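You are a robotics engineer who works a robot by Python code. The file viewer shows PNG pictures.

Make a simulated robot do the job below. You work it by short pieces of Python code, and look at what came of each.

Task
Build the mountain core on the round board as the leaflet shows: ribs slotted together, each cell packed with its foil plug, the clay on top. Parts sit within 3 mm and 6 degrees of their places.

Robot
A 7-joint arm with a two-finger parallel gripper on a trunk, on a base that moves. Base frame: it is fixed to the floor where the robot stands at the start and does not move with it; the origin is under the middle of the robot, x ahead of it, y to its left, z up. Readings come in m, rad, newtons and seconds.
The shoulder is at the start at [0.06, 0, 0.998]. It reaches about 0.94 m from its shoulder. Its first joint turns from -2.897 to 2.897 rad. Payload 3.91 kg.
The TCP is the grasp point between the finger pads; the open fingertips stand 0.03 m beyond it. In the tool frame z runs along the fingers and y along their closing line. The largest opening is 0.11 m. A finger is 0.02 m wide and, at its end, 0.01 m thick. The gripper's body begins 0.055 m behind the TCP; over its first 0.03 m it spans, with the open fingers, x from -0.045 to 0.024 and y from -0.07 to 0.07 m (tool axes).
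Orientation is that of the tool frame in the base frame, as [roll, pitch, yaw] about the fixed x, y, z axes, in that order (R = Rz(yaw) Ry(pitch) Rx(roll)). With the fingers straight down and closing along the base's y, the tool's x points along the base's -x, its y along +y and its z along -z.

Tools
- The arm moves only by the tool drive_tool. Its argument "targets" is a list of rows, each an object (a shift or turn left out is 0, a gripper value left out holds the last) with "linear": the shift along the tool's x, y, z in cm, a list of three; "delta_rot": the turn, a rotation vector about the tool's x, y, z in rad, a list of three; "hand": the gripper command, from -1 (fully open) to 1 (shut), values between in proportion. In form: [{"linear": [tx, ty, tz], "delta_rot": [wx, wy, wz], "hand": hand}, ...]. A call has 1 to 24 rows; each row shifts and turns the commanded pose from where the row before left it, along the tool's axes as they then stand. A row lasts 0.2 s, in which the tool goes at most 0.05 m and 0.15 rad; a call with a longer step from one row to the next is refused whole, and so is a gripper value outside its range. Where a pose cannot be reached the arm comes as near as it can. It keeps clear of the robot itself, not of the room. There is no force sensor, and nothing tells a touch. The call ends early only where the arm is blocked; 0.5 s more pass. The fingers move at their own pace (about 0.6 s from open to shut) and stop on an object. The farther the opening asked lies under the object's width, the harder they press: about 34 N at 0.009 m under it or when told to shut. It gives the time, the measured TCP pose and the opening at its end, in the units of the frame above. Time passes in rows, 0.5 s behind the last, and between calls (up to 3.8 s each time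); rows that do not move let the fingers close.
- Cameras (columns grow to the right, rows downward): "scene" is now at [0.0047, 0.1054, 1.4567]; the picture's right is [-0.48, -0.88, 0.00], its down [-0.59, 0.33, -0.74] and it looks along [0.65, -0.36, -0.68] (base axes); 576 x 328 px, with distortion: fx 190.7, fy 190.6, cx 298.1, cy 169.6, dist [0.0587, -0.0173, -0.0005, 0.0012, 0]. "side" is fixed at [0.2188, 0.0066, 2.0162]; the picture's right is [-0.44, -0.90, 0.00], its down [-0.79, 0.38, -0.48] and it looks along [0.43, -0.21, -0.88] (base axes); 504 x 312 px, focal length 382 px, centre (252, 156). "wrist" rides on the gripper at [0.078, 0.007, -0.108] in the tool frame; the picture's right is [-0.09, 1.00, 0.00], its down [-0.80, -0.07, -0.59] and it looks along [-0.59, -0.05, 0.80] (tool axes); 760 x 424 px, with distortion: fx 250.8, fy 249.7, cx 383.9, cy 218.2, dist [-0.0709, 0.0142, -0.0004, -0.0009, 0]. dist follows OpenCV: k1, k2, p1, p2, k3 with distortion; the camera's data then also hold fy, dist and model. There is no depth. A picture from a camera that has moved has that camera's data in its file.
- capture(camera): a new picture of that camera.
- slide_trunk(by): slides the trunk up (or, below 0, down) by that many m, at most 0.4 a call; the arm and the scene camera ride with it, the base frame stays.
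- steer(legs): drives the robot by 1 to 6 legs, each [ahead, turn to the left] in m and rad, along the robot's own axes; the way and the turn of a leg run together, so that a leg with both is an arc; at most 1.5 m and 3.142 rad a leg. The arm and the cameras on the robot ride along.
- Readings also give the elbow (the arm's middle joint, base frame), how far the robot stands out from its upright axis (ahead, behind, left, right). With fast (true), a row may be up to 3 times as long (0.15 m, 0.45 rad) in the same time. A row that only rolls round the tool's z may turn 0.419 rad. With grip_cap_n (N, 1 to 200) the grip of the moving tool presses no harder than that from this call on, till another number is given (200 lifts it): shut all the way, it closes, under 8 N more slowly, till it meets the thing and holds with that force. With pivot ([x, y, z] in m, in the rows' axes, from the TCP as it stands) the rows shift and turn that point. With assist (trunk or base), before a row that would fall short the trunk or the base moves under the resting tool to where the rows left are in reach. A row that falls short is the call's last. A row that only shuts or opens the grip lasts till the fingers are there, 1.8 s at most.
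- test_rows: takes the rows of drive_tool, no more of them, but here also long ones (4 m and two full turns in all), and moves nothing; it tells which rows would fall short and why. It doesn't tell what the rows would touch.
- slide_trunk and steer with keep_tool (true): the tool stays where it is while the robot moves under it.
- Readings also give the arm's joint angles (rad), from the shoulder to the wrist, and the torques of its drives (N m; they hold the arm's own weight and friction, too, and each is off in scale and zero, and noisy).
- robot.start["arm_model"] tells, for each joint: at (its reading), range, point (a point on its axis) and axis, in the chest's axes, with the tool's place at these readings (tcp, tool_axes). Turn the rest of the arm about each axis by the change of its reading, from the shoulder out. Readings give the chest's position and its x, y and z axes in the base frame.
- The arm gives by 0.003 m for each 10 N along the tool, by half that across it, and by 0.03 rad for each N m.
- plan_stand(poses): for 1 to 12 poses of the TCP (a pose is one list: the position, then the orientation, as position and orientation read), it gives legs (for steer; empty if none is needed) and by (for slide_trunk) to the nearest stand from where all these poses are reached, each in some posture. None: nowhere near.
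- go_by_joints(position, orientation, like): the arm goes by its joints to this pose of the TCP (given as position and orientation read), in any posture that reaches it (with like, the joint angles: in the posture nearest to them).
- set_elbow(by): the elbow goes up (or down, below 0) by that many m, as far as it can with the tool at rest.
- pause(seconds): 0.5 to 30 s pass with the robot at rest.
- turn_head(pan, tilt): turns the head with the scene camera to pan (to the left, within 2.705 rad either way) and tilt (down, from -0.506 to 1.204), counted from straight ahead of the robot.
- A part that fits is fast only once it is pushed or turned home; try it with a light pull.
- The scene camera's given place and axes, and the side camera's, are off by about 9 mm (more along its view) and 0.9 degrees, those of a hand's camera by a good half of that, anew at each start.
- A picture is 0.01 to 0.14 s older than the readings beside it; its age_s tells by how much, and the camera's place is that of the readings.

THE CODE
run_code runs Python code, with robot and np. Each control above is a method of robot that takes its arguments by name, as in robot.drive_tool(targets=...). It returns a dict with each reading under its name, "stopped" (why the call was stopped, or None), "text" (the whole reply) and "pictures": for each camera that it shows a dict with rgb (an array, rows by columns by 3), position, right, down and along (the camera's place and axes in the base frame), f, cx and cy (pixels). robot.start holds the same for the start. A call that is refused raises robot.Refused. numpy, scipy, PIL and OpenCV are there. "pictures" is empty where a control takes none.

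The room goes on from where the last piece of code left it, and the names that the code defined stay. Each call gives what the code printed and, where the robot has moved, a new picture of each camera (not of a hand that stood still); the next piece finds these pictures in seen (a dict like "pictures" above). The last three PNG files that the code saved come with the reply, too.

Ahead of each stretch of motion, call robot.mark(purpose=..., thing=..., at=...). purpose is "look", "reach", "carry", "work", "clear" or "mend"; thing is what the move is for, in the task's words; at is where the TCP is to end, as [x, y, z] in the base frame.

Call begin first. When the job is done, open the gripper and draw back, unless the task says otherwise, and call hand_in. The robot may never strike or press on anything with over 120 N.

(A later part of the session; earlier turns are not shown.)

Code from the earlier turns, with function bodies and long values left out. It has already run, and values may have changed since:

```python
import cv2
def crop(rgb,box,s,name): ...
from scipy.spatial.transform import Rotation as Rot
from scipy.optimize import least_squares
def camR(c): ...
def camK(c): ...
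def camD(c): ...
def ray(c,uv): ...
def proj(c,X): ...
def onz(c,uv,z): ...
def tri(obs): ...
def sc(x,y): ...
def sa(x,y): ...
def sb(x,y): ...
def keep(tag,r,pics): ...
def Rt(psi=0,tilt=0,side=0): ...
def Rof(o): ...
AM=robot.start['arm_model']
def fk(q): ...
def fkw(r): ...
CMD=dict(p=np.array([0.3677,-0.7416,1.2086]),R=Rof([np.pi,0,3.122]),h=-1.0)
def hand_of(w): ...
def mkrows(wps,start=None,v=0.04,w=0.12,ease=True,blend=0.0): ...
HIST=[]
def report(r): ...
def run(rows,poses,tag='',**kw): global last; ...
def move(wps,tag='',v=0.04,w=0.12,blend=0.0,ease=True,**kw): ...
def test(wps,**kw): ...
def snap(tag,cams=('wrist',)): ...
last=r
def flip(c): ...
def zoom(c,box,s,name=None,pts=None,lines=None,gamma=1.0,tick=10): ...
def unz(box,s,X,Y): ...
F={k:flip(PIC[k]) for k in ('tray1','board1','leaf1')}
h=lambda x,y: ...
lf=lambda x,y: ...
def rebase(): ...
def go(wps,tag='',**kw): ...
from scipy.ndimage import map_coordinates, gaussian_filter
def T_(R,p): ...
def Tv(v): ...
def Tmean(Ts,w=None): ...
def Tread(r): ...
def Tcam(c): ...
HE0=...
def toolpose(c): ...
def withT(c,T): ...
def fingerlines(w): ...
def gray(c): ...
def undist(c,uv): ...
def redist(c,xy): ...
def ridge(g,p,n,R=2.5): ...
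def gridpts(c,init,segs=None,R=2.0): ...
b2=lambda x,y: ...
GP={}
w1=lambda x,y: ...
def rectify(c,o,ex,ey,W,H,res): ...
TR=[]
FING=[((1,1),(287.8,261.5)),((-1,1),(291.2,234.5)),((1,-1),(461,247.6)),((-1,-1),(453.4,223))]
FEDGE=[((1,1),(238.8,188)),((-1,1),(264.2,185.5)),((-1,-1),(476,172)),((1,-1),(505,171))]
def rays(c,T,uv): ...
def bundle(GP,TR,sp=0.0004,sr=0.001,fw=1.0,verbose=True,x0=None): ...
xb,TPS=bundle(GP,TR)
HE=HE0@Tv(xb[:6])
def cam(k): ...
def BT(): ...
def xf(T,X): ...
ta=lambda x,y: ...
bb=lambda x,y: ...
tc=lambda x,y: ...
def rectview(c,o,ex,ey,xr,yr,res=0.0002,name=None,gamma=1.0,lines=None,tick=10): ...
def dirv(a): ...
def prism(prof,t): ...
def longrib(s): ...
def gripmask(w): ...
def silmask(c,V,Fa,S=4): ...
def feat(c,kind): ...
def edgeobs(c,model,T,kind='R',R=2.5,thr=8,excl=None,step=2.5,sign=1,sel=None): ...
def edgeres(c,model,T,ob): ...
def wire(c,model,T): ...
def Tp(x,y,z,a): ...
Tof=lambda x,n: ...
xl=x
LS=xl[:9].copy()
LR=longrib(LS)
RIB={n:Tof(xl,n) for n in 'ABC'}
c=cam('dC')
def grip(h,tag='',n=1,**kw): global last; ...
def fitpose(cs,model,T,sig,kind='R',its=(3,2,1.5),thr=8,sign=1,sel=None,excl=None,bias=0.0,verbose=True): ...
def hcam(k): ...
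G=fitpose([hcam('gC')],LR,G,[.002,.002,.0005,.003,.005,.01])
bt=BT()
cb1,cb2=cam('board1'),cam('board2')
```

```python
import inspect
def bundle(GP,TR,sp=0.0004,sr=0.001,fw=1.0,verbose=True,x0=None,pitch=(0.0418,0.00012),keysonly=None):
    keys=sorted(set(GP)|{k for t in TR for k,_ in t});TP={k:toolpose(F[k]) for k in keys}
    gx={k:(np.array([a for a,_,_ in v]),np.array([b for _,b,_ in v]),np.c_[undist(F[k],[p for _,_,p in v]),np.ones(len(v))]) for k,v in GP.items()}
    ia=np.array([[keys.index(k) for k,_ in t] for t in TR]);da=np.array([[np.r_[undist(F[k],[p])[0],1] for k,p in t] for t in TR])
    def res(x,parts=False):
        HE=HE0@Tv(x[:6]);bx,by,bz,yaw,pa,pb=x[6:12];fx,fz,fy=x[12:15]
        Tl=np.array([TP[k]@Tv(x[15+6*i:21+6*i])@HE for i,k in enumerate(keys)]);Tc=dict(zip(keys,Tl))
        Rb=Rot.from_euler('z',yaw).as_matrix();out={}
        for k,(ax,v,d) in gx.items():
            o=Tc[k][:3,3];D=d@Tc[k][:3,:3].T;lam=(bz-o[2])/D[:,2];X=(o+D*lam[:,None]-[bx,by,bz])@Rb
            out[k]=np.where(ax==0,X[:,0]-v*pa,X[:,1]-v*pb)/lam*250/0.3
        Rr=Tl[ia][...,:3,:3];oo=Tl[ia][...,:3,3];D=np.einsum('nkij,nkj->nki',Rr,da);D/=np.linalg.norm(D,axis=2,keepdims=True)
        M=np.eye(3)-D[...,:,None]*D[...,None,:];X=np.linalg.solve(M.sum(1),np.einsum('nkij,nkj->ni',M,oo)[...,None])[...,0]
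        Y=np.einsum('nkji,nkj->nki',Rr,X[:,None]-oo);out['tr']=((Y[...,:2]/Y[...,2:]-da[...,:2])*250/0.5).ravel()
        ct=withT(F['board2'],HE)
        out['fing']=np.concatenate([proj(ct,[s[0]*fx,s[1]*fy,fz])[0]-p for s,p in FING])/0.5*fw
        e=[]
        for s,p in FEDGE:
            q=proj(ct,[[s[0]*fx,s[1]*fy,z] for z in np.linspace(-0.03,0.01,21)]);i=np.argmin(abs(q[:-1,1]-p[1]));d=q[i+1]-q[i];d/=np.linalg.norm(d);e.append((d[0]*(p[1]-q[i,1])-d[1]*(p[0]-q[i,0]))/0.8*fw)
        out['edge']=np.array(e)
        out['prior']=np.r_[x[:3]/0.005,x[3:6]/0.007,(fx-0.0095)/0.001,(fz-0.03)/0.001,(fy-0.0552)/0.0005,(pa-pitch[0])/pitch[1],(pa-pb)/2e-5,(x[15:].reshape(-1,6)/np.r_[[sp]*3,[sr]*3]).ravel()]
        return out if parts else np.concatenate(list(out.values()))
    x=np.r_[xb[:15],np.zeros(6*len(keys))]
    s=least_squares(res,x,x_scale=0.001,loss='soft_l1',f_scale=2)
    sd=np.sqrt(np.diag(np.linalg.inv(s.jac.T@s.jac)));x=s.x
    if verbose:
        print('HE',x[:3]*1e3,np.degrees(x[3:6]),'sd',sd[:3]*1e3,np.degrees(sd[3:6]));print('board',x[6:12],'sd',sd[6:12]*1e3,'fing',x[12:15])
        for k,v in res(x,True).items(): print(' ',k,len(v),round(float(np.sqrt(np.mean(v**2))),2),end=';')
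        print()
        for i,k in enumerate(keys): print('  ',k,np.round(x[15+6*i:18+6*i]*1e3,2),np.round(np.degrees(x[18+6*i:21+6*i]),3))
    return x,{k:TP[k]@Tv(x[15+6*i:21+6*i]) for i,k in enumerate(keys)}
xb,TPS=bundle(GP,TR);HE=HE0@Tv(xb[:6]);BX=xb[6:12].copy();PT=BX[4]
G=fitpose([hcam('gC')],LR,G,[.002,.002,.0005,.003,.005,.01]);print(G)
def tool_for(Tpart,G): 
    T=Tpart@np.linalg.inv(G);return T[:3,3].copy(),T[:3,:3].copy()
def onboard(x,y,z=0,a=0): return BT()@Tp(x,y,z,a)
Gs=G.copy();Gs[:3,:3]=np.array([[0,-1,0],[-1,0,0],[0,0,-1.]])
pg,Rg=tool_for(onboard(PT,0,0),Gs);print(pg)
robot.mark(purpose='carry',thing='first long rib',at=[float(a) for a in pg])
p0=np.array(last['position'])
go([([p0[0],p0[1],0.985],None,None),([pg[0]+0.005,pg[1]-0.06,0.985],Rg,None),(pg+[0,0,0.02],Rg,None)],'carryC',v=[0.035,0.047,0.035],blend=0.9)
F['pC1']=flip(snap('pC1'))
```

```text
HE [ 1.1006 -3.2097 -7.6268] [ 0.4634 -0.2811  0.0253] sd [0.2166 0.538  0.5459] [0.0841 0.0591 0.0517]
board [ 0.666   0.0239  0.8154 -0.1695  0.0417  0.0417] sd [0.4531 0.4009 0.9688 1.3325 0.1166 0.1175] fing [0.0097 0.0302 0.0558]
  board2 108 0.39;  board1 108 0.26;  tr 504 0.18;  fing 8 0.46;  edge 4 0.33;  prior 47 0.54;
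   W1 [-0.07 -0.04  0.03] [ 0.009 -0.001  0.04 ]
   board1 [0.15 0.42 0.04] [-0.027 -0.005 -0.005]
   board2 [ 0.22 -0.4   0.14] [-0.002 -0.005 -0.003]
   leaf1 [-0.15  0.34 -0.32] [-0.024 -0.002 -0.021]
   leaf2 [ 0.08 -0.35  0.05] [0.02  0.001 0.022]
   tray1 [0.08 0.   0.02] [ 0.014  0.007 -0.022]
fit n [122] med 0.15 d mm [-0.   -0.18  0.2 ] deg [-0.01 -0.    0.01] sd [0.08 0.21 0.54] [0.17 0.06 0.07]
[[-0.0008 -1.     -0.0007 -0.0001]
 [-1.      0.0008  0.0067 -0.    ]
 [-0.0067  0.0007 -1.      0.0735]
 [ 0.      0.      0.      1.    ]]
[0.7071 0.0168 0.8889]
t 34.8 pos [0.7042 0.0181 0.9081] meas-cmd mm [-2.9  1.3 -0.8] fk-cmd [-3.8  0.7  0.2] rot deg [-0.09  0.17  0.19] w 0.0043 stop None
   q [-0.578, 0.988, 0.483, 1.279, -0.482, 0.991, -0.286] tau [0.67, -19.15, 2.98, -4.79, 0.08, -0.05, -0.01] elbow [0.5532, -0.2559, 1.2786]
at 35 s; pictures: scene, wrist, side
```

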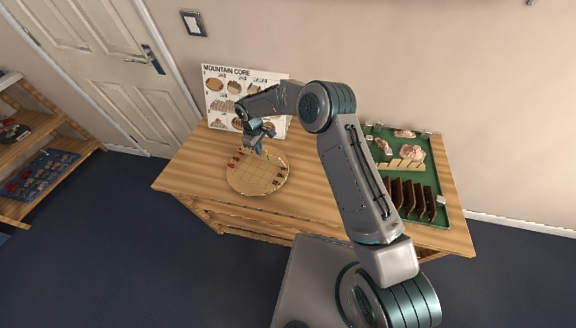

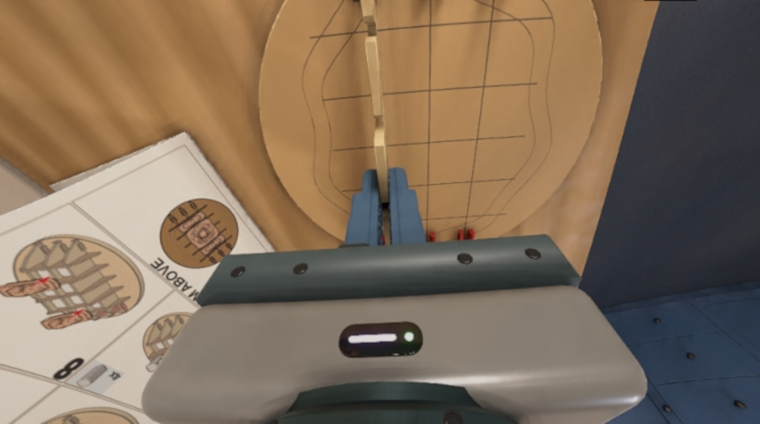

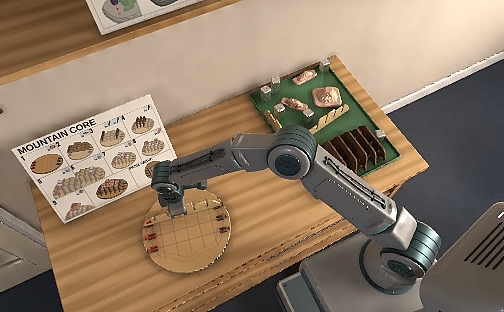

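```python
def Tmeas(r): return Tmean([Tread(r),fkw(r)],[1,0.8])
def Tdiff(A,B): return np.r_[(A[:3,3]-B[:3,3])*1e3,np.degrees(Rot.from_matrix(A[:3,:3]@B[:3,:3].T).as_rotvec())]
prev=T_(Rof([np.pi,0,3.122]),[0.3677,-0.7416,1.2086]);DL=[]
for i,hh in enumerate(HIST):
    if i>=4:
        rr=HIST[i-1]['r'];prev=T_(Rof(rr['orientation']),0.6*np.array(rr['position'])+0.4*fkw(rr)[:3,3])
    Tc=T_(hh['cmd']['R'],hh['cmd']['p']);DL.append(np.linalg.inv(prev)@Tc);prev=Tc
C0=T_(Rof([np.pi,0,3.122]),[0.3677,-0.7416,1.2086])
def chain(x):
    T=C0@Tv(x);o=[]
    for d,hh in zip(DL,HIST): T=T@d;o.append(Tdiff(Tmeas(hh['r']),T))
    return np.array(o)
s=least_squares(lambda x:(chain(x)*[1,1,1,4,4,4]).ravel(),np.zeros(6),x_scale=0.001)
print('A',s.x);print(np.round(chain(s.x),2))
print('B');T=C0
for d,hh in zip(DL,HIST): print(hh['tag'],np.round(Tdiff(Tmeas(hh['r']),T@d),2));T=Tmeas(hh['r'])
def gridauto(k,excl=None,R=2.5,T=None):
    c=cam(k) if T is None else withT(F[k],T@HE);g=gaussian_filter(gray(c),0.5);bt=BT();out=[]
    ex=gripmask(c['last']['width'])
    if excl is not None: ex=ex|excl
    ex=cv2.dilate(ex,np.ones((9,9),np.uint8))
    for ax,vals,rng in((0,(-1,0,1),np.arange(-2.2,2.3,0.2)),(1,(-2,-1,0,1,2),np.arange(-1.9,1.95,0.1))):
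        for v in vals:
            for t in rng:
                if abs(t-round(t))<0.09: continue
                a=[v,t] if ax==0 else [t,v];b=[v,t+.01] if ax==0 else [t+.01,v]
                p,q=proj(c,xf(bt,[[a[0]*PT,a[1]*PT,0],[b[0]*PT,b[1]*PT,0]]));d=(q-p)/np.linalg.norm(q-p);n=np.array([-d[1],d[0]])
                if not(5<p[0]<754 and 5<p[1]<418) or ex[int(p[1]),int(p[0])]: continue
                pp,s,val=ridge(g,p,n,R)
                if s>4 and val>50 and np.linalg.norm(pp-p)<R-0.15: out.append((ax,v,pp))
    return out
def maskof(c,items):
    m=np.zeros(c['rgb'].shape[:2],np.uint8)
    for mod,T in items: m|=silmask(c,xf(T,mod[0]),mod[2],1)
    return m
def locate(k,gp,sp=0.0005,sr=0.0008):
    """tool pose from the board grid plus the readings"""
    T0=toolpose(F[k]);ax=np.array([a for a,_,_ in gp]);v=np.array([b for _,b,_ in gp]);d=np.c_[undist(F[k],[p for _,_,p in gp]),np.ones(len(gp))];Bi=np.linalg.inv(BT())
    def f(x):
        Tc=Bi@T0@Tv(x)@HE;o=Tc[:3,3];D=d@Tc[:3,:3].T;lam=-o[2]/D[:,2];X=o+D*lam[:,None]
        return np.r_[(np.where(ax==0,X[:,0],X[:,1])-v*PT)/lam*250/0.4,x[:3]/sp,x[3:]/sr]
    s=least_squares(f,np.zeros(6),x_scale=0.001,loss='soft_l1');T=T0@Tv(s.x)
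    print('locate n',len(gp),'med px',round(float(np.median(abs(s.fun)))*.4,2),'shift',np.round(Tdiff(T,T0),2));return T
k='pC1';G1=fitpose([hcam(k)],LR,G,[.001,.001,.0005,.003,.003,.005],sign=0,thr=4,its=(1.5,1.5))
GP[k]=gridauto(k,maskof(hcam(k),[(LR,G)]));TPS[k]=locate(k,GP[k])
print('rib on board',Tdiff(np.linalg.inv(BT())@TPS[k]@G,Tp(PT,0,0,0)))
zoom(hcam(k),(230,165,520,424),4,'a.png',lines=wire(hcam(k),LR,G),pts=[p for _,_,p in GP[k]])
```

```text
A [-0.0002  0.0007  0.0009  0.0005  0.0005  0.0025]
[[-0.57  0.26  0.23 -0.07  0.03 -0.08]
 [-2.01 -0.62  0.23 -0.35  0.09 -0.22]
 [ 1.05  0.98 -0.16 -0.16  0.09 -0.22]
 [ 0.98 -1.81  0.85 -0.14  0.03  0.33]
 [ 0.48  0.2   0.18  0.12 -0.22  0.17]
 [ 0.    0.24  0.42  0.03  0.11  0.11]
 [ 0.33 -0.01 -0.45  0.07 -0.02 -0.11]
 [ 0.84 -0.18 -0.96  0.09 -0.02 -0.13]
 [-1.1   0.94 -0.35 -0.01  0.1   0.07]]
B
overtray [ 0.02  0.07 -0.87 -0.09  0.06 -0.22]
overboard [-2.16 -0.84  0.64 -0.28  0.06 -0.15]
leaflet [ 2.53  2.27  0.71  0.19 -0.01  0.01]
leaflet2 [ 0.23 -2.48  0.92  0.02 -0.06  0.55]
board2 [-1.    3.23 -0.99  0.27 -0.25 -0.17]
hoverC [-2.25 -0.29  1.08 -0.09  0.34 -0.06]
downC [ 0.46 -0.29 -0.87  0.04 -0.13 -0.22]
closeC [ 0.51 -0.16 -0.51  0.02 -0.   -0.02]
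carryC [-3.33  1.02 -0.3  -0.09  0.12  0.2 ]
fit n [163] med 0.35 d mm [ 1.56  0.32 -2.55] deg [ 0.04 -0.83 -0.68] sd [0.09 0.72 1.65] [0.18 0.07 0.07]
locate n 163 med px 0.06 shift [0.01 0.44 0.33 0.01 0.   0.  ]
rib on board [-3.2284  0.9069 20.316  -0.1277 -0.3041  0.256 ]
at 35 s; pictures: a.png
```

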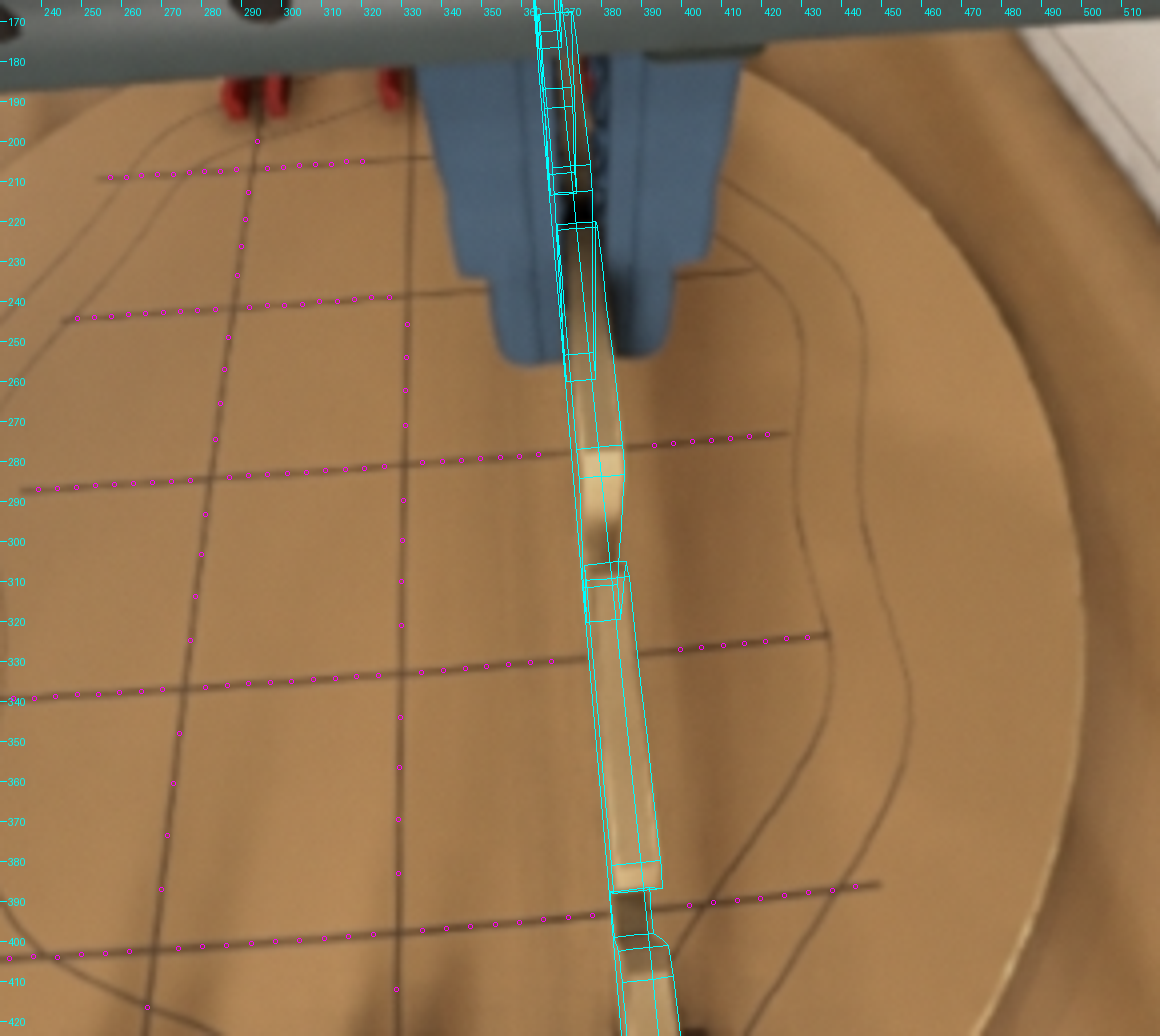

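```python
CH=dict(C0=C0@Tv(s.x if len(s.x)==6 and False else np.array([-0.0002,0.0007,0.0009,0.0005,0.0005,0.0025])),D=list(DL),M=[Tmeas(hh['r']) for hh in HIST],W=[1.0]*len(DL))
def chainfit():
    cum=[];T=np.eye(4)
    for d in CH['D']: T=T@d;cum.append(T)
    idx=[i for i,w in enumerate(CH['W']) if w>0][-40:]
    if len(idx)>=3:
        f=lambda x:np.concatenate([Tdiff(CH['M'][i],CH['C0']@Tv(x)@cum[i])*[1,1,1,5,5,5]*CH['W'][i] for i in idx])
        CH['C0']=CH['C0']@Tv(least_squares(f,np.zeros(6),x_scale=0.001,loss='soft_l1').x)
    return CH['C0']@(cum[-1] if cum else np.eye(4))
def rebase():
    T=chainfit();CMD['p']=T[:3,3].copy();CMD['R']=Rot.from_matrix(T[:3,:3]).as_matrix()
def run(rows,poses,tag='',contact=False,**kw):
    global last
    for i in range(0,len(rows),24):
        T0=T_(CMD['R'],CMD['p'])
        r=robot.drive_tool(targets=rows[i:i+24],**kw)
        p,R,h=poses[min(i+24,len(rows))-1];CMD.update(p=p,R=R,h=h)
        last=r;HIST.append(dict(tag=tag,r={k:v for k,v in r.items() if k!='pictures'},cmd=dict(CMD)))
        CH['D'].append(np.linalg.inv(T0)@T_(R,p));CH['M'].append(Tmeas(r));CH['W'].append(0.0 if contact else 1.0)
        report(r)
        if r['stopped']: print(r['text']); raise RuntimeError('stopped')
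    return r
def report(r):
    print('t',r['clock'],'pos',np.array(r['position']),'meas-cmd',np.round(Tdiff(Tmeas(r),T_(CMD['R'],CMD['p'])),2),'w',r['width'],'stop',r['stopped'])
    print('   q',r['joint angles'],'tau',r['joint torques'])
def grip(h,tag='',n=1,**kw):
    global last
    r=robot.drive_tool(targets=[dict(hand=h)]*n,**kw);CMD['h']=h;last=r
    HIST.append(dict(tag=tag,r={k:v for k,v in r.items() if k!='pictures'},cmd=dict(CMD)));report(r);return r
def look(k,items=(),grid=True):
    F[k]=flip(snap(k))
    if grid:
        GP[k]=gridauto(k,maskof(cam(k),items));TPS[k]=locate(k,GP[k])
    else: TPS[k]=toolpose(F[k])
    return TPS[k]
go([(pg+[0.0003,-0.0003,0.013],Rg,None)],'alignC',v=0.006)
F['pC2']=flip(snap('pC2'));T=look('pC2',[(LR,toolpose(F['pC2'])@G)])
print('rib on board',Tdiff(np.linalg.inv(BT())@T@G,Tp(PT,0,0,0)))
```

```text
t 35.5 pos [0.7066 0.0166 0.9017] meas-cmd [-1.36 -0.02  0.   -0.09  0.24  0.18] w 0.0043 stop None
   q [-0.576, 1.0, 0.48, 1.276, -0.483, 0.983, -0.29] tau [0.39, -19.21, 2.71, -4.66, -0.04, -0.01, 0.07]
locate n 166 med px 0.06 shift [ 0.37  0.17  0.04 -0.   -0.01  0.02]
rib on board [-0.6808  0.143  13.2718 -0.1207 -0.1934  0.2576]
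at 35 s; pictures: scene, wrist, side
```

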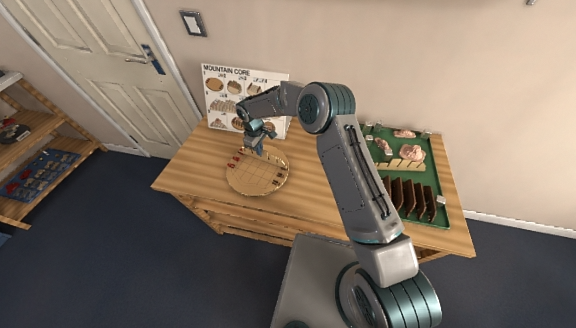

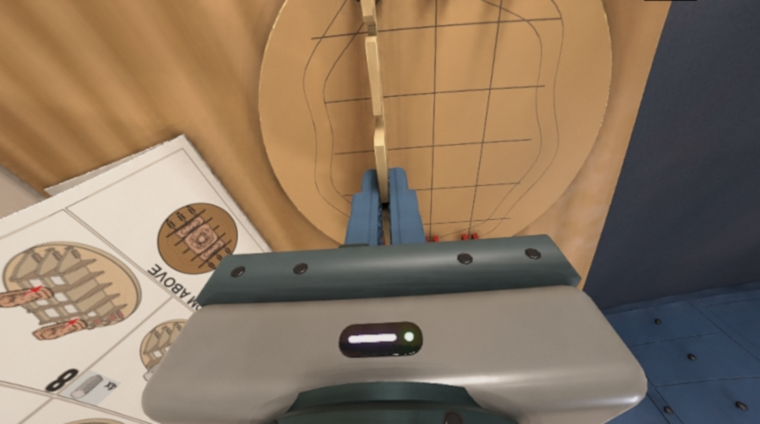

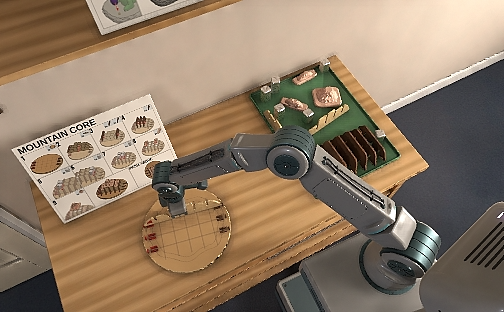

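```python
def servo(Tnow,Tgoal,gain=1.0):
    """commanded pose that takes the true tool pose Tnow to Tgoal"""
    rebase();C=T_(CMD['R'],CMD['p'])
    e=Tdiff(C,Tnow)*gain
    return Tgoal[:3,3]+e[:3]/1e3, Rot.from_rotvec(np.radians(e[3:])).as_matrix()@Tgoal[:3,:3]
p,R=servo(T,T_(Rg,pg))
robot.mark(purpose='carry',thing='first long rib',at=[float(a) for a in pg])
go([(p+[0,0,0.009],R,None),(p+[0,0,-0.0015],R,None)],'seatC',v=0.004,contact=True)
F['pC3']=flip(snap('pC3'));T=look('pC3',[(LR,toolpose(F['pC3'])@G)])
print('rib on board',Tdiff(np.linalg.inv(BT())@T@G,Tp(PT,0,0,0)))
k='pC3';zoom(hcam(k),(230,165,520,424),4,'a.png',lines=wire(hcam(k),LR,G),pts=[p for _,_,p in GP[k]])
```

```text
t 36.6 pos [0.7074 0.0156 0.8945] meas-cmd [-0.44 -0.92  7.07  0.61 -0.14  0.02] w 0.0044 stop None
   q [-0.574, 1.007, 0.473, 1.29, -0.49, 0.948, -0.281] tau [0.04, -13.65, 2.51, -4.03, -0.13, -1.18, 0.08]
locate n 165 med px 0.08 shift [ 0.22 -0.29  0.22  0.   -0.01 -0.04]
rib on board [ 1.1053 -0.9101  5.909   0.6925 -0.6129 -0.1565]
at 37 s; pictures: scene, wrist, side, a.png
```

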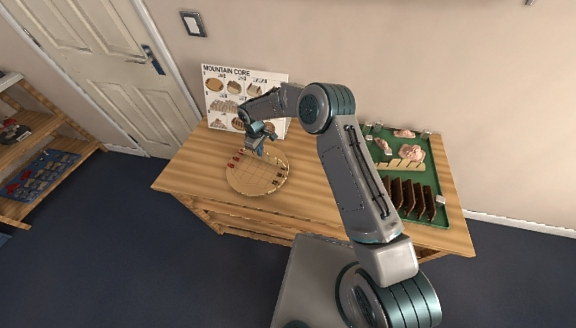

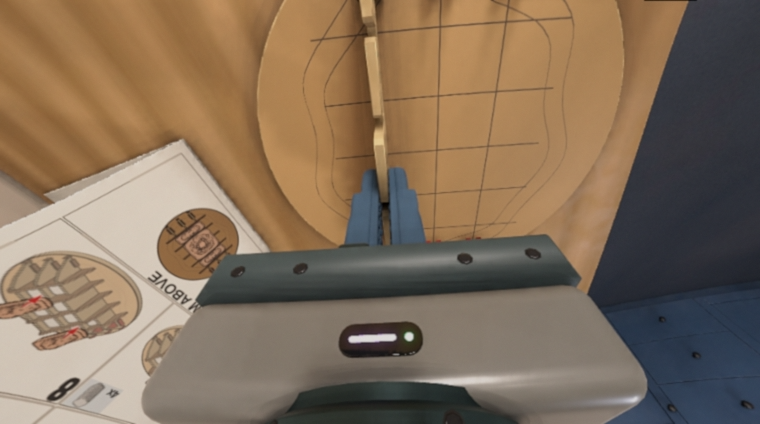

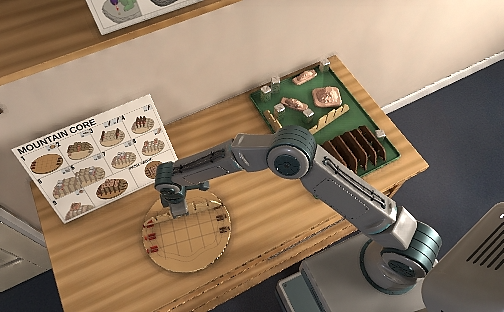

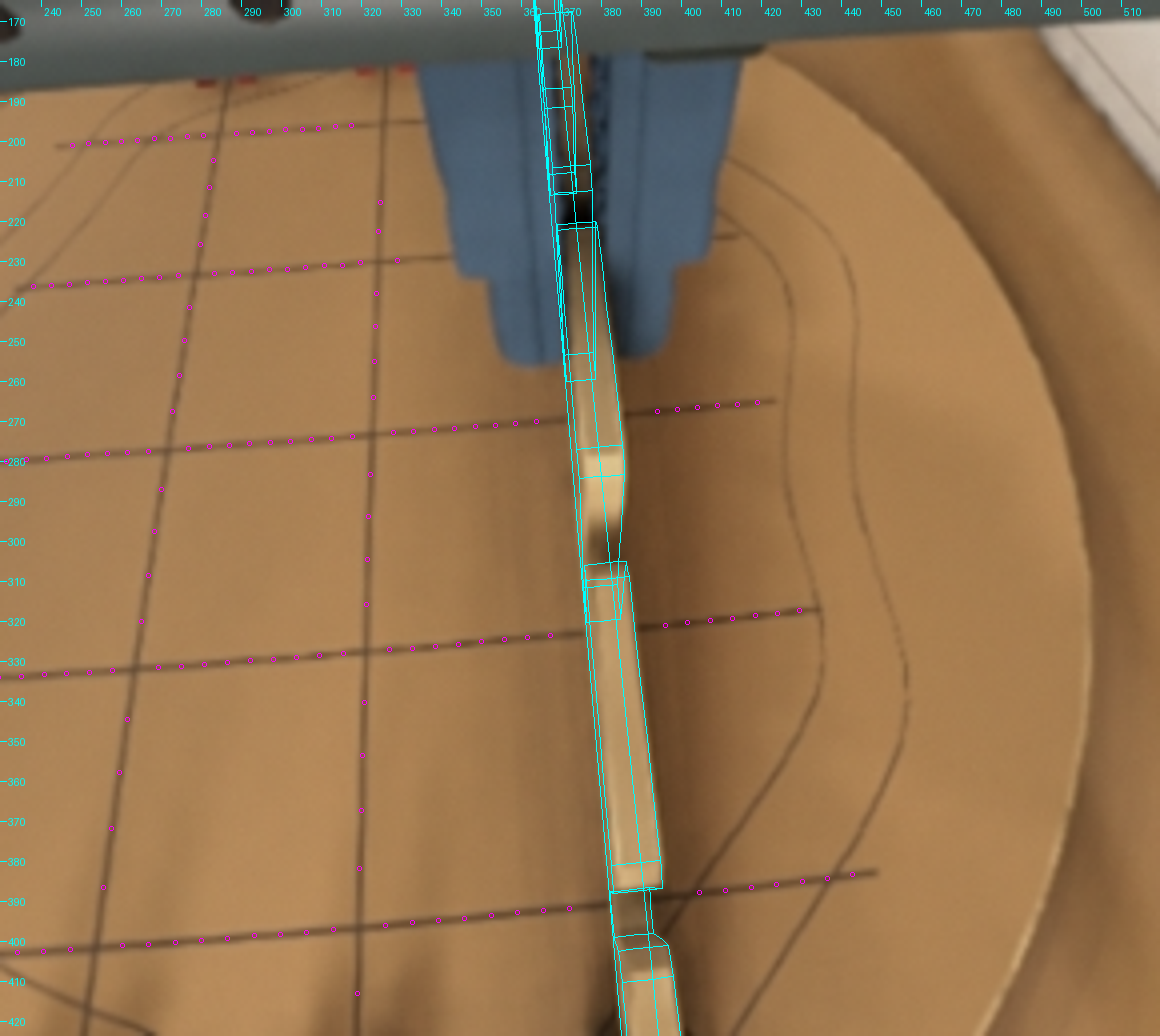

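```python
def jac(r,pt=None):
    q=r['joint angles'];T=T_(np.array(r['chest axes']).T,r['chest position']);J=np.zeros((6,7));pt=np.array(r['position']) if pt is None else pt
    for i in range(7):
        a=np.array(AM['axis'][i]);a=a/np.linalg.norm(a);p=np.array(AM['point'][i])
        aw=T[:3,:3]@a;pw=xf(T,p);J[:3,i]=np.cross(aw,pt-pw);J[3:,i]=aw
        Ri=Rot.from_rotvec(a*(q[i]-AM['at'][i])).as_matrix();T=T@T_(Ri,p-Ri@p)
    return J
def wrench(r,r0,pt=None):
    d=np.array(r['joint torques'])-np.array(r0['joint torques']);sd=np.array([.3,.4,.3,.3,.08,.08,.05])
    A=-jac(r,pt).T/sd[:,None];w=np.linalg.lstsq(A,d/sd,rcond=None)[0];Rb=BT()[:3,:3]
    cv=np.linalg.inv(A.T@A);Q=np.kron(np.eye(2),Rb.T)
    print('force on tool (board axes)',np.round(Q@w,2),'sd',np.round(np.sqrt(np.diag(Q@cv@Q.T)),2))
wrench(HIST[-1]['r'],HIST[-2]['r'],xf(onboard(PT,0,0.006),[0,0,0]))
c=seen['side'];zoom(c,(135,165,240,260),10,'a.png')
c=seen['scene'];zoom(c,(220,120,300,200),12,'b.png')
zoom(F['pC3'],(270,380,430,424),9,'c.png',gamma=0.6)
```

```text
force on tool (board axes) [-3.03 -6.36 10.53  0.6  -0.43 -0.  ] sd [1.03 1.64 0.65 0.47 0.31 0.05]
at 37 s; pictures: a.png, b.png, c.png
```

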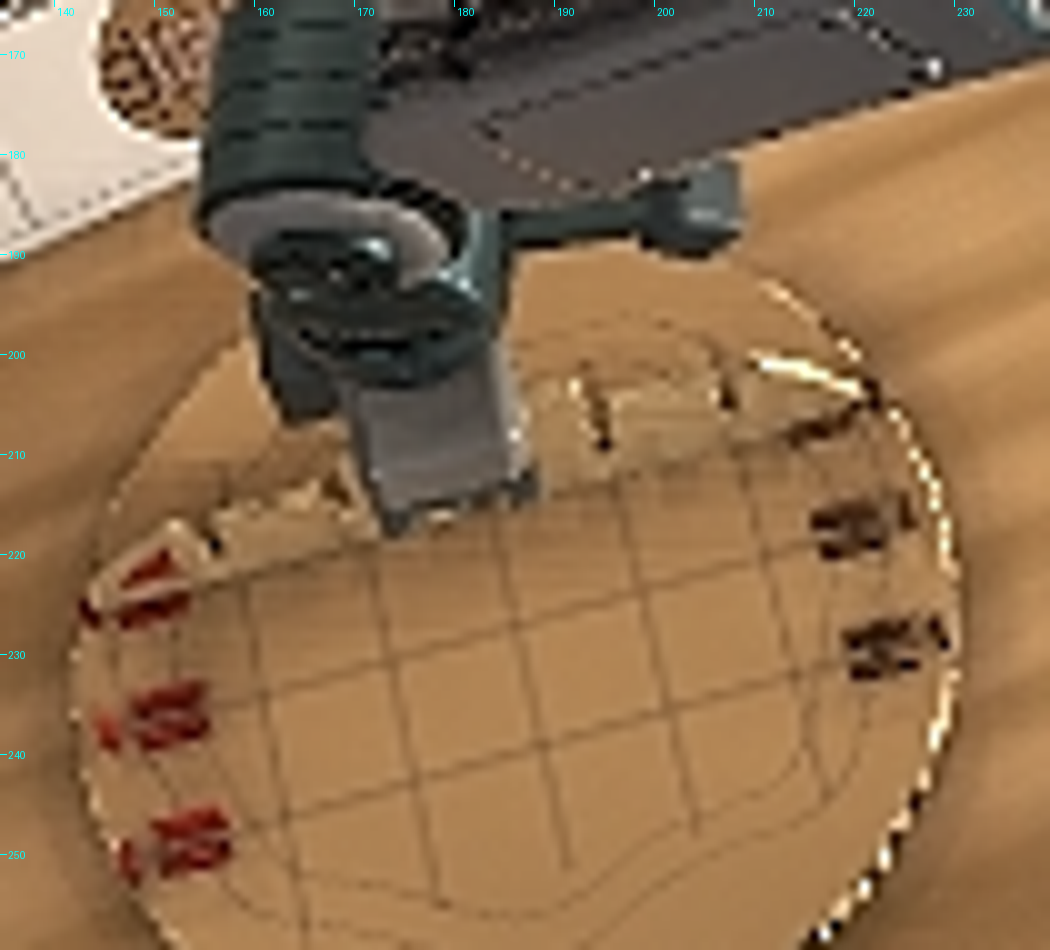

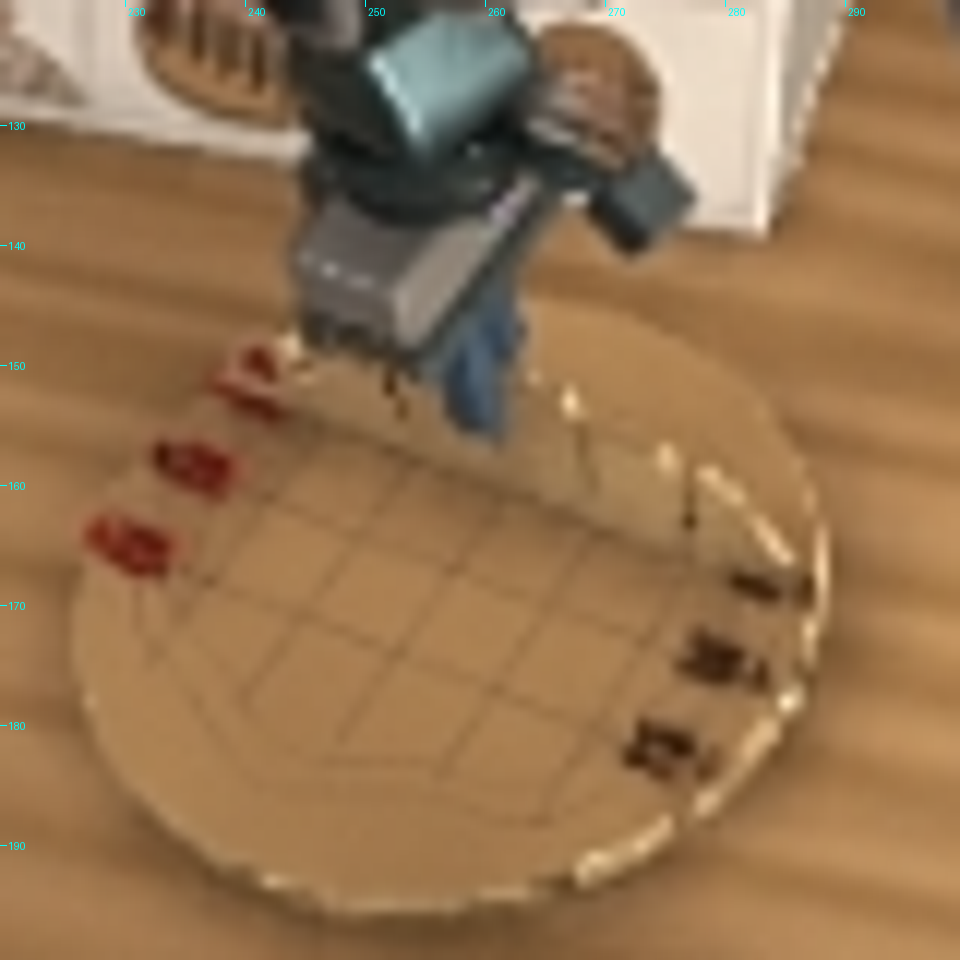

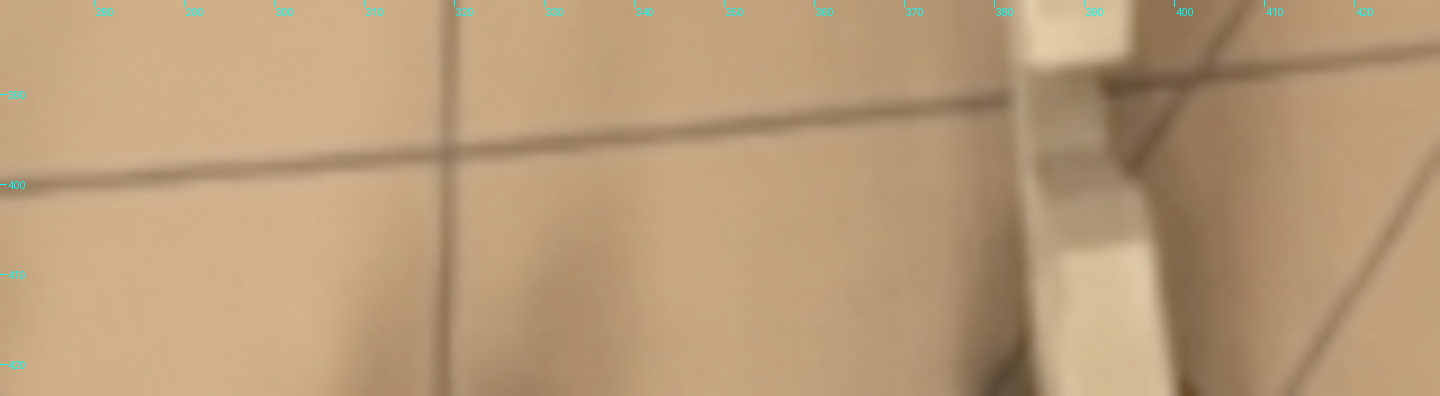

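```python
r1,r0=HIST[-1]['r'],HIST[-2]['r']
d=np.array(r1['joint torques'])-np.array(r0['joint torques']);sd=np.array([.5,.7,.5,.5,.1,.1,.07]);Rb=BT()[:3,:3]
for y0 in(-0.128,-0.06,0,0.06,0.11,0.128):
    J=jac(r1,xf(onboard(PT,y0,0.006),[0,0,0]))[:3];A=-J.T@Rb/sd[:,None];w=np.linalg.lstsq(A,d/sd,rcond=None)[0];print(y0,np.round(w,1),np.round((A@w-d/sd)*sd,2))
print(np.round(-jac(r1,xf(onboard(PT,0,0.006),[0,0,0])).T@np.kron(np.eye(2),Rb),2))
print(np.array(r1['joint angles'])-np.array(r0['joint angles']))
k='pC3';bt=BT()
zoom(F['board1'],(225,235,300,300),14,'a.png',gamma=0.7)
zoom(F['tray1'],(0,335,75,410),14,'b.png',gamma=0.7)
```

```text
-0.128 [-0.8 -0.4  8.7] [ 0.52 -1.21 -0.47  0.59  0.15 -0.03 -0.1 ]
-0.06 [-1.2 -2.3  9.5] [ 0.12 -0.78 -0.45  0.52  0.07 -0.03 -0.08]
0 [-1.6 -4.2 10.1] [-0.24 -0.5  -0.43  0.35  0.01 -0.02 -0.01]
0.06 [-1.9 -6.2 10.3] [-0.7  -0.38 -0.3   0.13  0.    0.02  0.1 ]
0.11 [-1.8 -7.7 10. ] [-1.19 -0.51 -0.02 -0.05  0.05  0.08  0.18]
0.128 [-1.7 -8.2  9.7] [-1.37 -0.62  0.11 -0.12  0.08  0.11  0.2 ]
[[-0.53  0.35  0.   -0.   -0.    1.  ]
 [ 0.21  0.18  0.61  0.66 -0.75 -0.  ]
 [ 0.44 -0.36 -0.14 -0.63 -0.56 -0.54]
 [ 0.34  0.31  0.28  0.77 -0.51 -0.38]
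 [ 0.22 -0.06 -0.   -0.23 -0.79  0.57]
 [ 0.08  0.27  0.    0.96 -0.28  0.  ]
 [-0.    0.   -0.   -0.   -0.01  1.  ]]
[ 0.002  0.007 -0.007  0.014 -0.007 -0.035  0.009]
at 37 s; pictures: a.png, b.png
```

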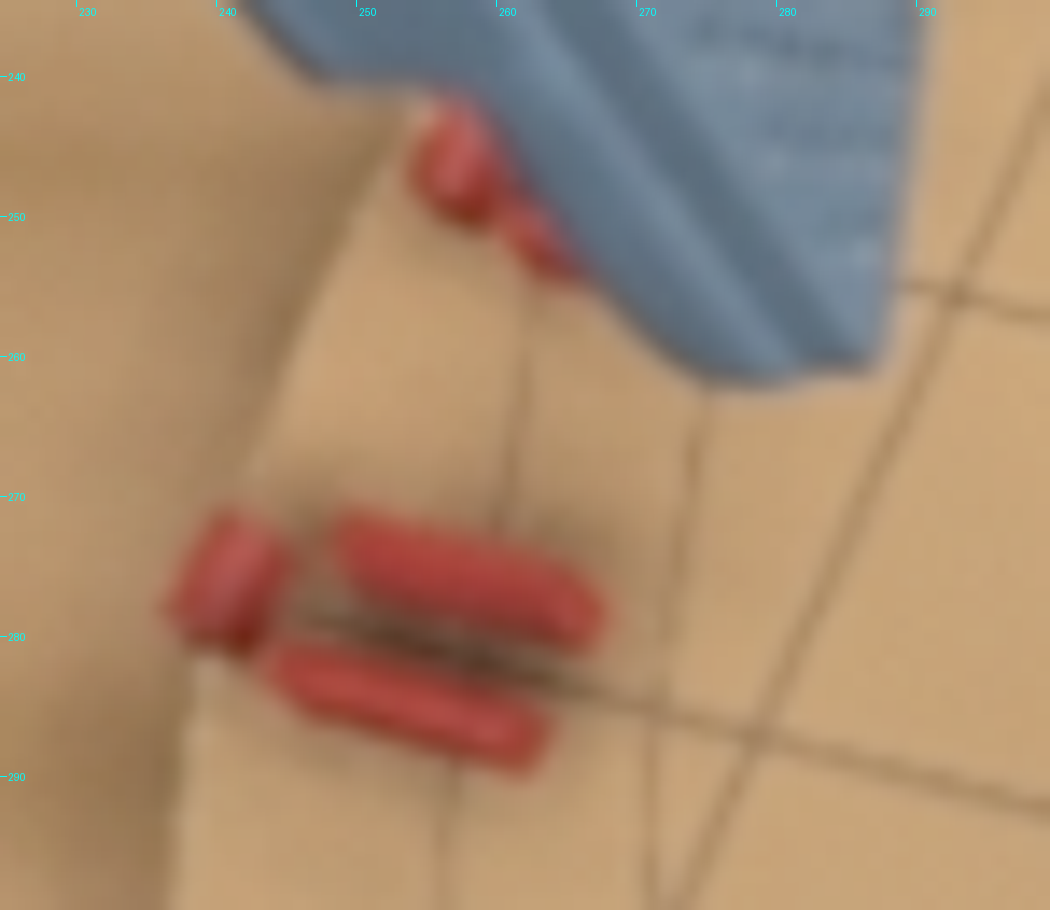

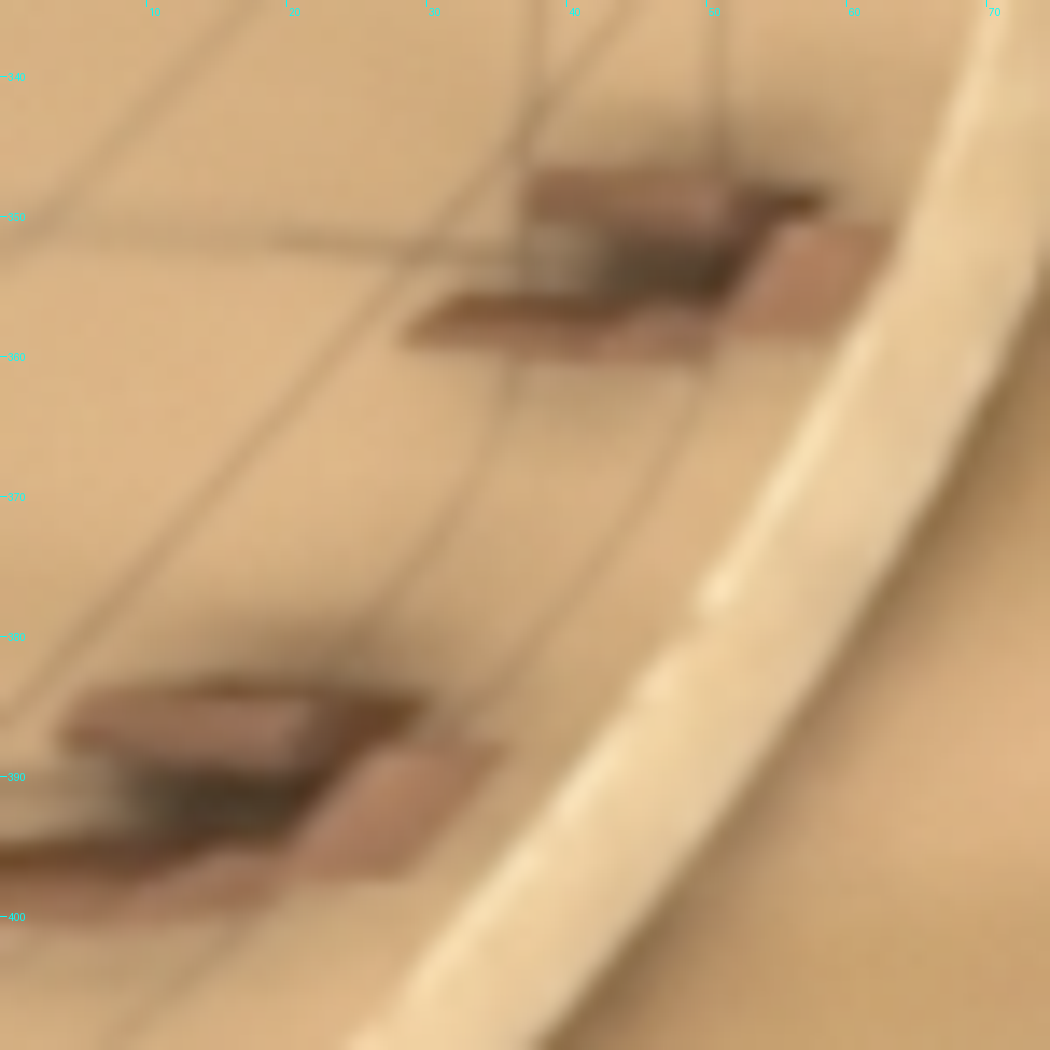

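```python
def nudge(d,rot=(0,0,0),tag='',n=2,h=None,**kw):
    """shift the aim by d (mm, board axes), turn by rot (deg, board axes)"""
    rebase();Rb=BT()[:3,:3]
    return move([(CMD['p']+Rb@np.array(d)/1e3,Rot.from_rotvec(Rb@np.radians(rot)).as_matrix()@CMD['R'],h)],tag,v=max(np.linalg.norm(d),1e-3)/1e3/n*1.001,ease=False,**kw)
def state(k,mod,G,Tgoal,items=()):
    F[k]=flip(snap(k));c=cam(k)
    GP[k]=gridauto(k,maskof(c,[(mod,toolpose(F[k])@G)]+list(items)));TPS[k]=locate(k,GP[k])
    e=Tdiff(np.linalg.inv(BT())@TPS[k]@G,np.linalg.inv(BT())@Tgoal);print('part - goal (mm, deg; board axes)',np.round(e,2));return TPS[k]
rfree=r0
nudge([-1.2,-0.7,0],tag='yield',contact=True)
T=state('pC4',LR,G,onboard(PT,0));wrench(last,rfree,xf(onboard(PT,0,0.003),[0,0,0]))
```

```text
t 37.4 pos [0.7067 0.0167 0.8895] meas-cmd [ 0.4   0.86  3.13 -0.23 -0.3   0.1 ] w 0.0045 stop None
   q [-0.583, 1.011, 0.466, 1.285, -0.496, 0.956, -0.274] tau [-0.83, -15.85, 2.63, -3.88, 0.39, 0.35, 0.25]
locate n 164 med px 0.07 shift [ 0.69 -0.56  0.44 -0.02 -0.   -0.03]
part - goal (mm, deg; board axes) [ 0.43 -0.75  2.1  -0.18 -0.87 -0.06]
force on tool (board axes) [-1.5  -6.17  4.79  1.95 -0.87  0.2 ] sd [1.03 1.65 0.65 0.47 0.31 0.05]
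at 37 s; pictures: scene, wrist, side
```

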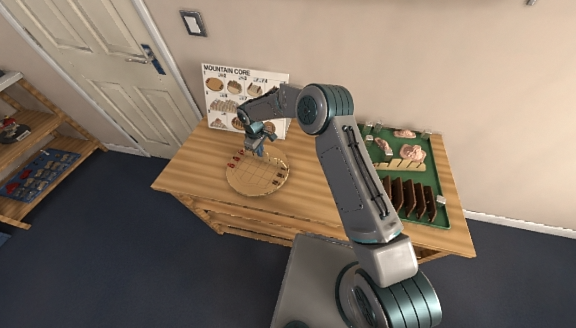

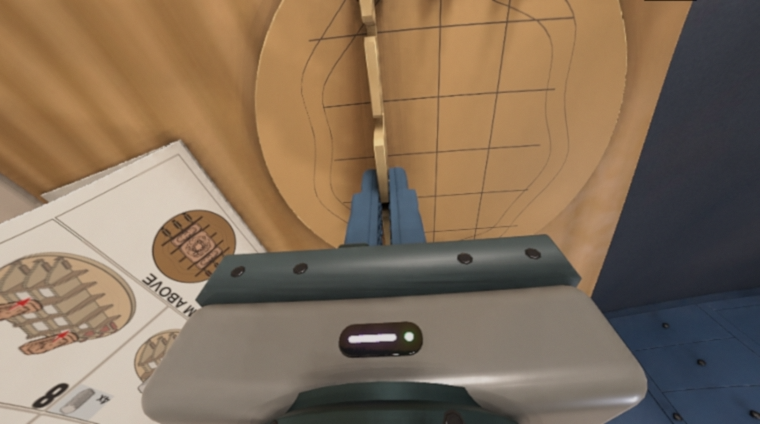

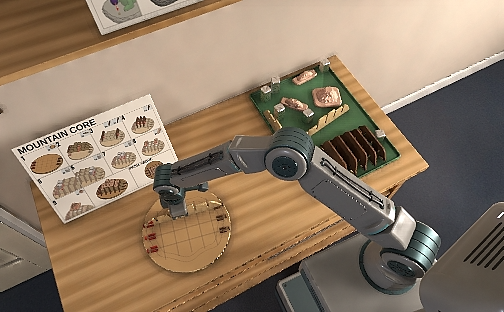

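```python
robot.mark(purpose='work',thing='first long rib: press home',at=[float(a) for a in pg])
nudge([0,0,-3],tag='press',contact=True)
T=state('pC5',LR,G,onboard(PT,0));wrench(last,rfree,xf(onboard(PT,0,0.003),[0,0,0]))
k='pC5';zoom(hcam(k),(230,165,520,424),4,'a.png',lines=wire(hcam(k),LR,G),pts=[p for _,_,p in GP[k]])
```

```text
t 38.0 pos [0.7068 0.0167 0.8895] meas-cmd [ 0.26  1.04  5.52 -0.22 -0.2   0.11] w 0.0043 stop None
   q [-0.585, 1.016, 0.466, 1.278, -0.494, 0.96, -0.276] tau [0.11, -13.42, 1.66, -2.83, 0.1, -0.37, 0.07]
locate n 164 med px 0.06 shift [ 0.86 -0.66  0.9   0.   -0.   -0.05]
part - goal (mm, deg; board axes) [ 0.43 -0.68  2.13 -0.16 -0.77 -0.07]
force on tool (board axes) [-1.63 -3.19  9.92  0.5  -0.48  0.01] sd [1.03 1.66 0.65 0.47 0.31 0.05]
at 38 s; pictures: scene, wrist, side, a.png
```

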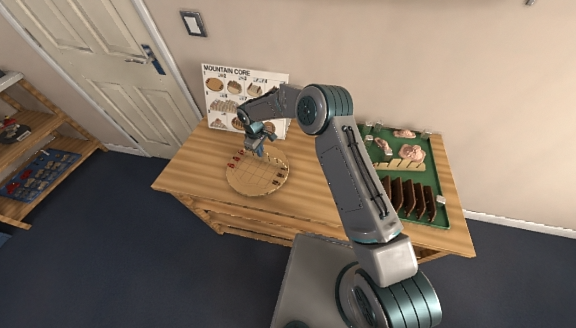

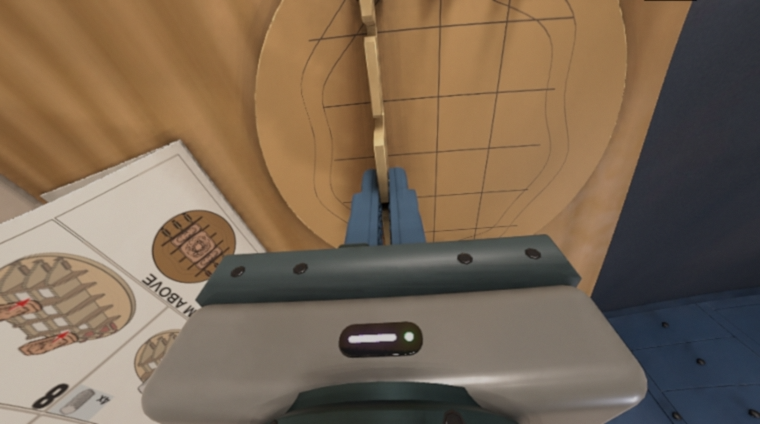

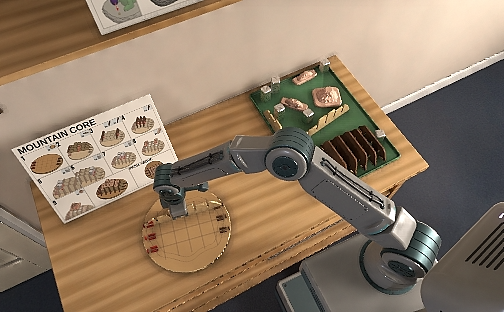

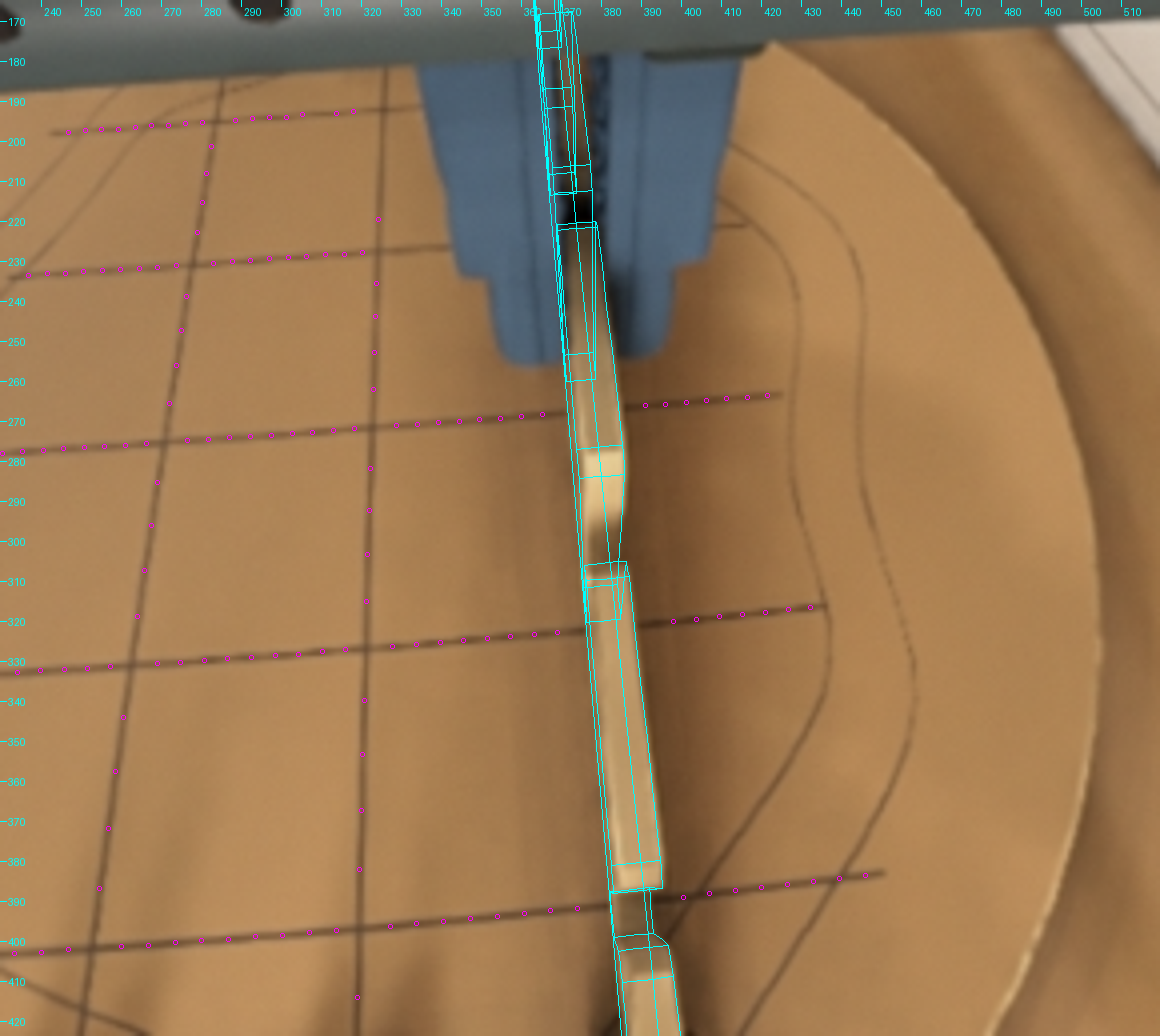

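```python
nudge([0,0,-6],tag='press',contact=True)
T=state('pC6',LR,G,onboard(PT,0));wrench(last,rfree,xf(onboard(PT,0,0.003),[0,0,0]))
k='pC6';zoom(hcam(k),(230,165,520,424),4,'a.png',lines=wire(hcam(k),LR,G),pts=[p for _,_,p in GP[k]])
```

```text
t 38.6 pos [0.7069 0.0168 0.8893] meas-cmd [ 0.47  1.1  11.79 -0.09 -0.27  0.13] w 0.0044 stop None
   q [-0.585, 1.018, 0.466, 1.276, -0.494, 0.958, -0.278] tau [0.58, -8.3, 1.03, -0.89, 0.09, -0.88, 0.09]
locate n 165 med px 0.08 shift [ 0.14 -0.61  0.48 -0.    0.   -0.04]
part - goal (mm, deg; board axes) [ 0.55 -0.46  2.04  0.01 -0.86 -0.09]
force on tool (board axes) [-1.88 -2.93 18.7  -0.08 -0.41  0.01] sd [1.04 1.66 0.65 0.48 0.31 0.05]
at 39 s; pictures: scene, wrist, side, a.png
```

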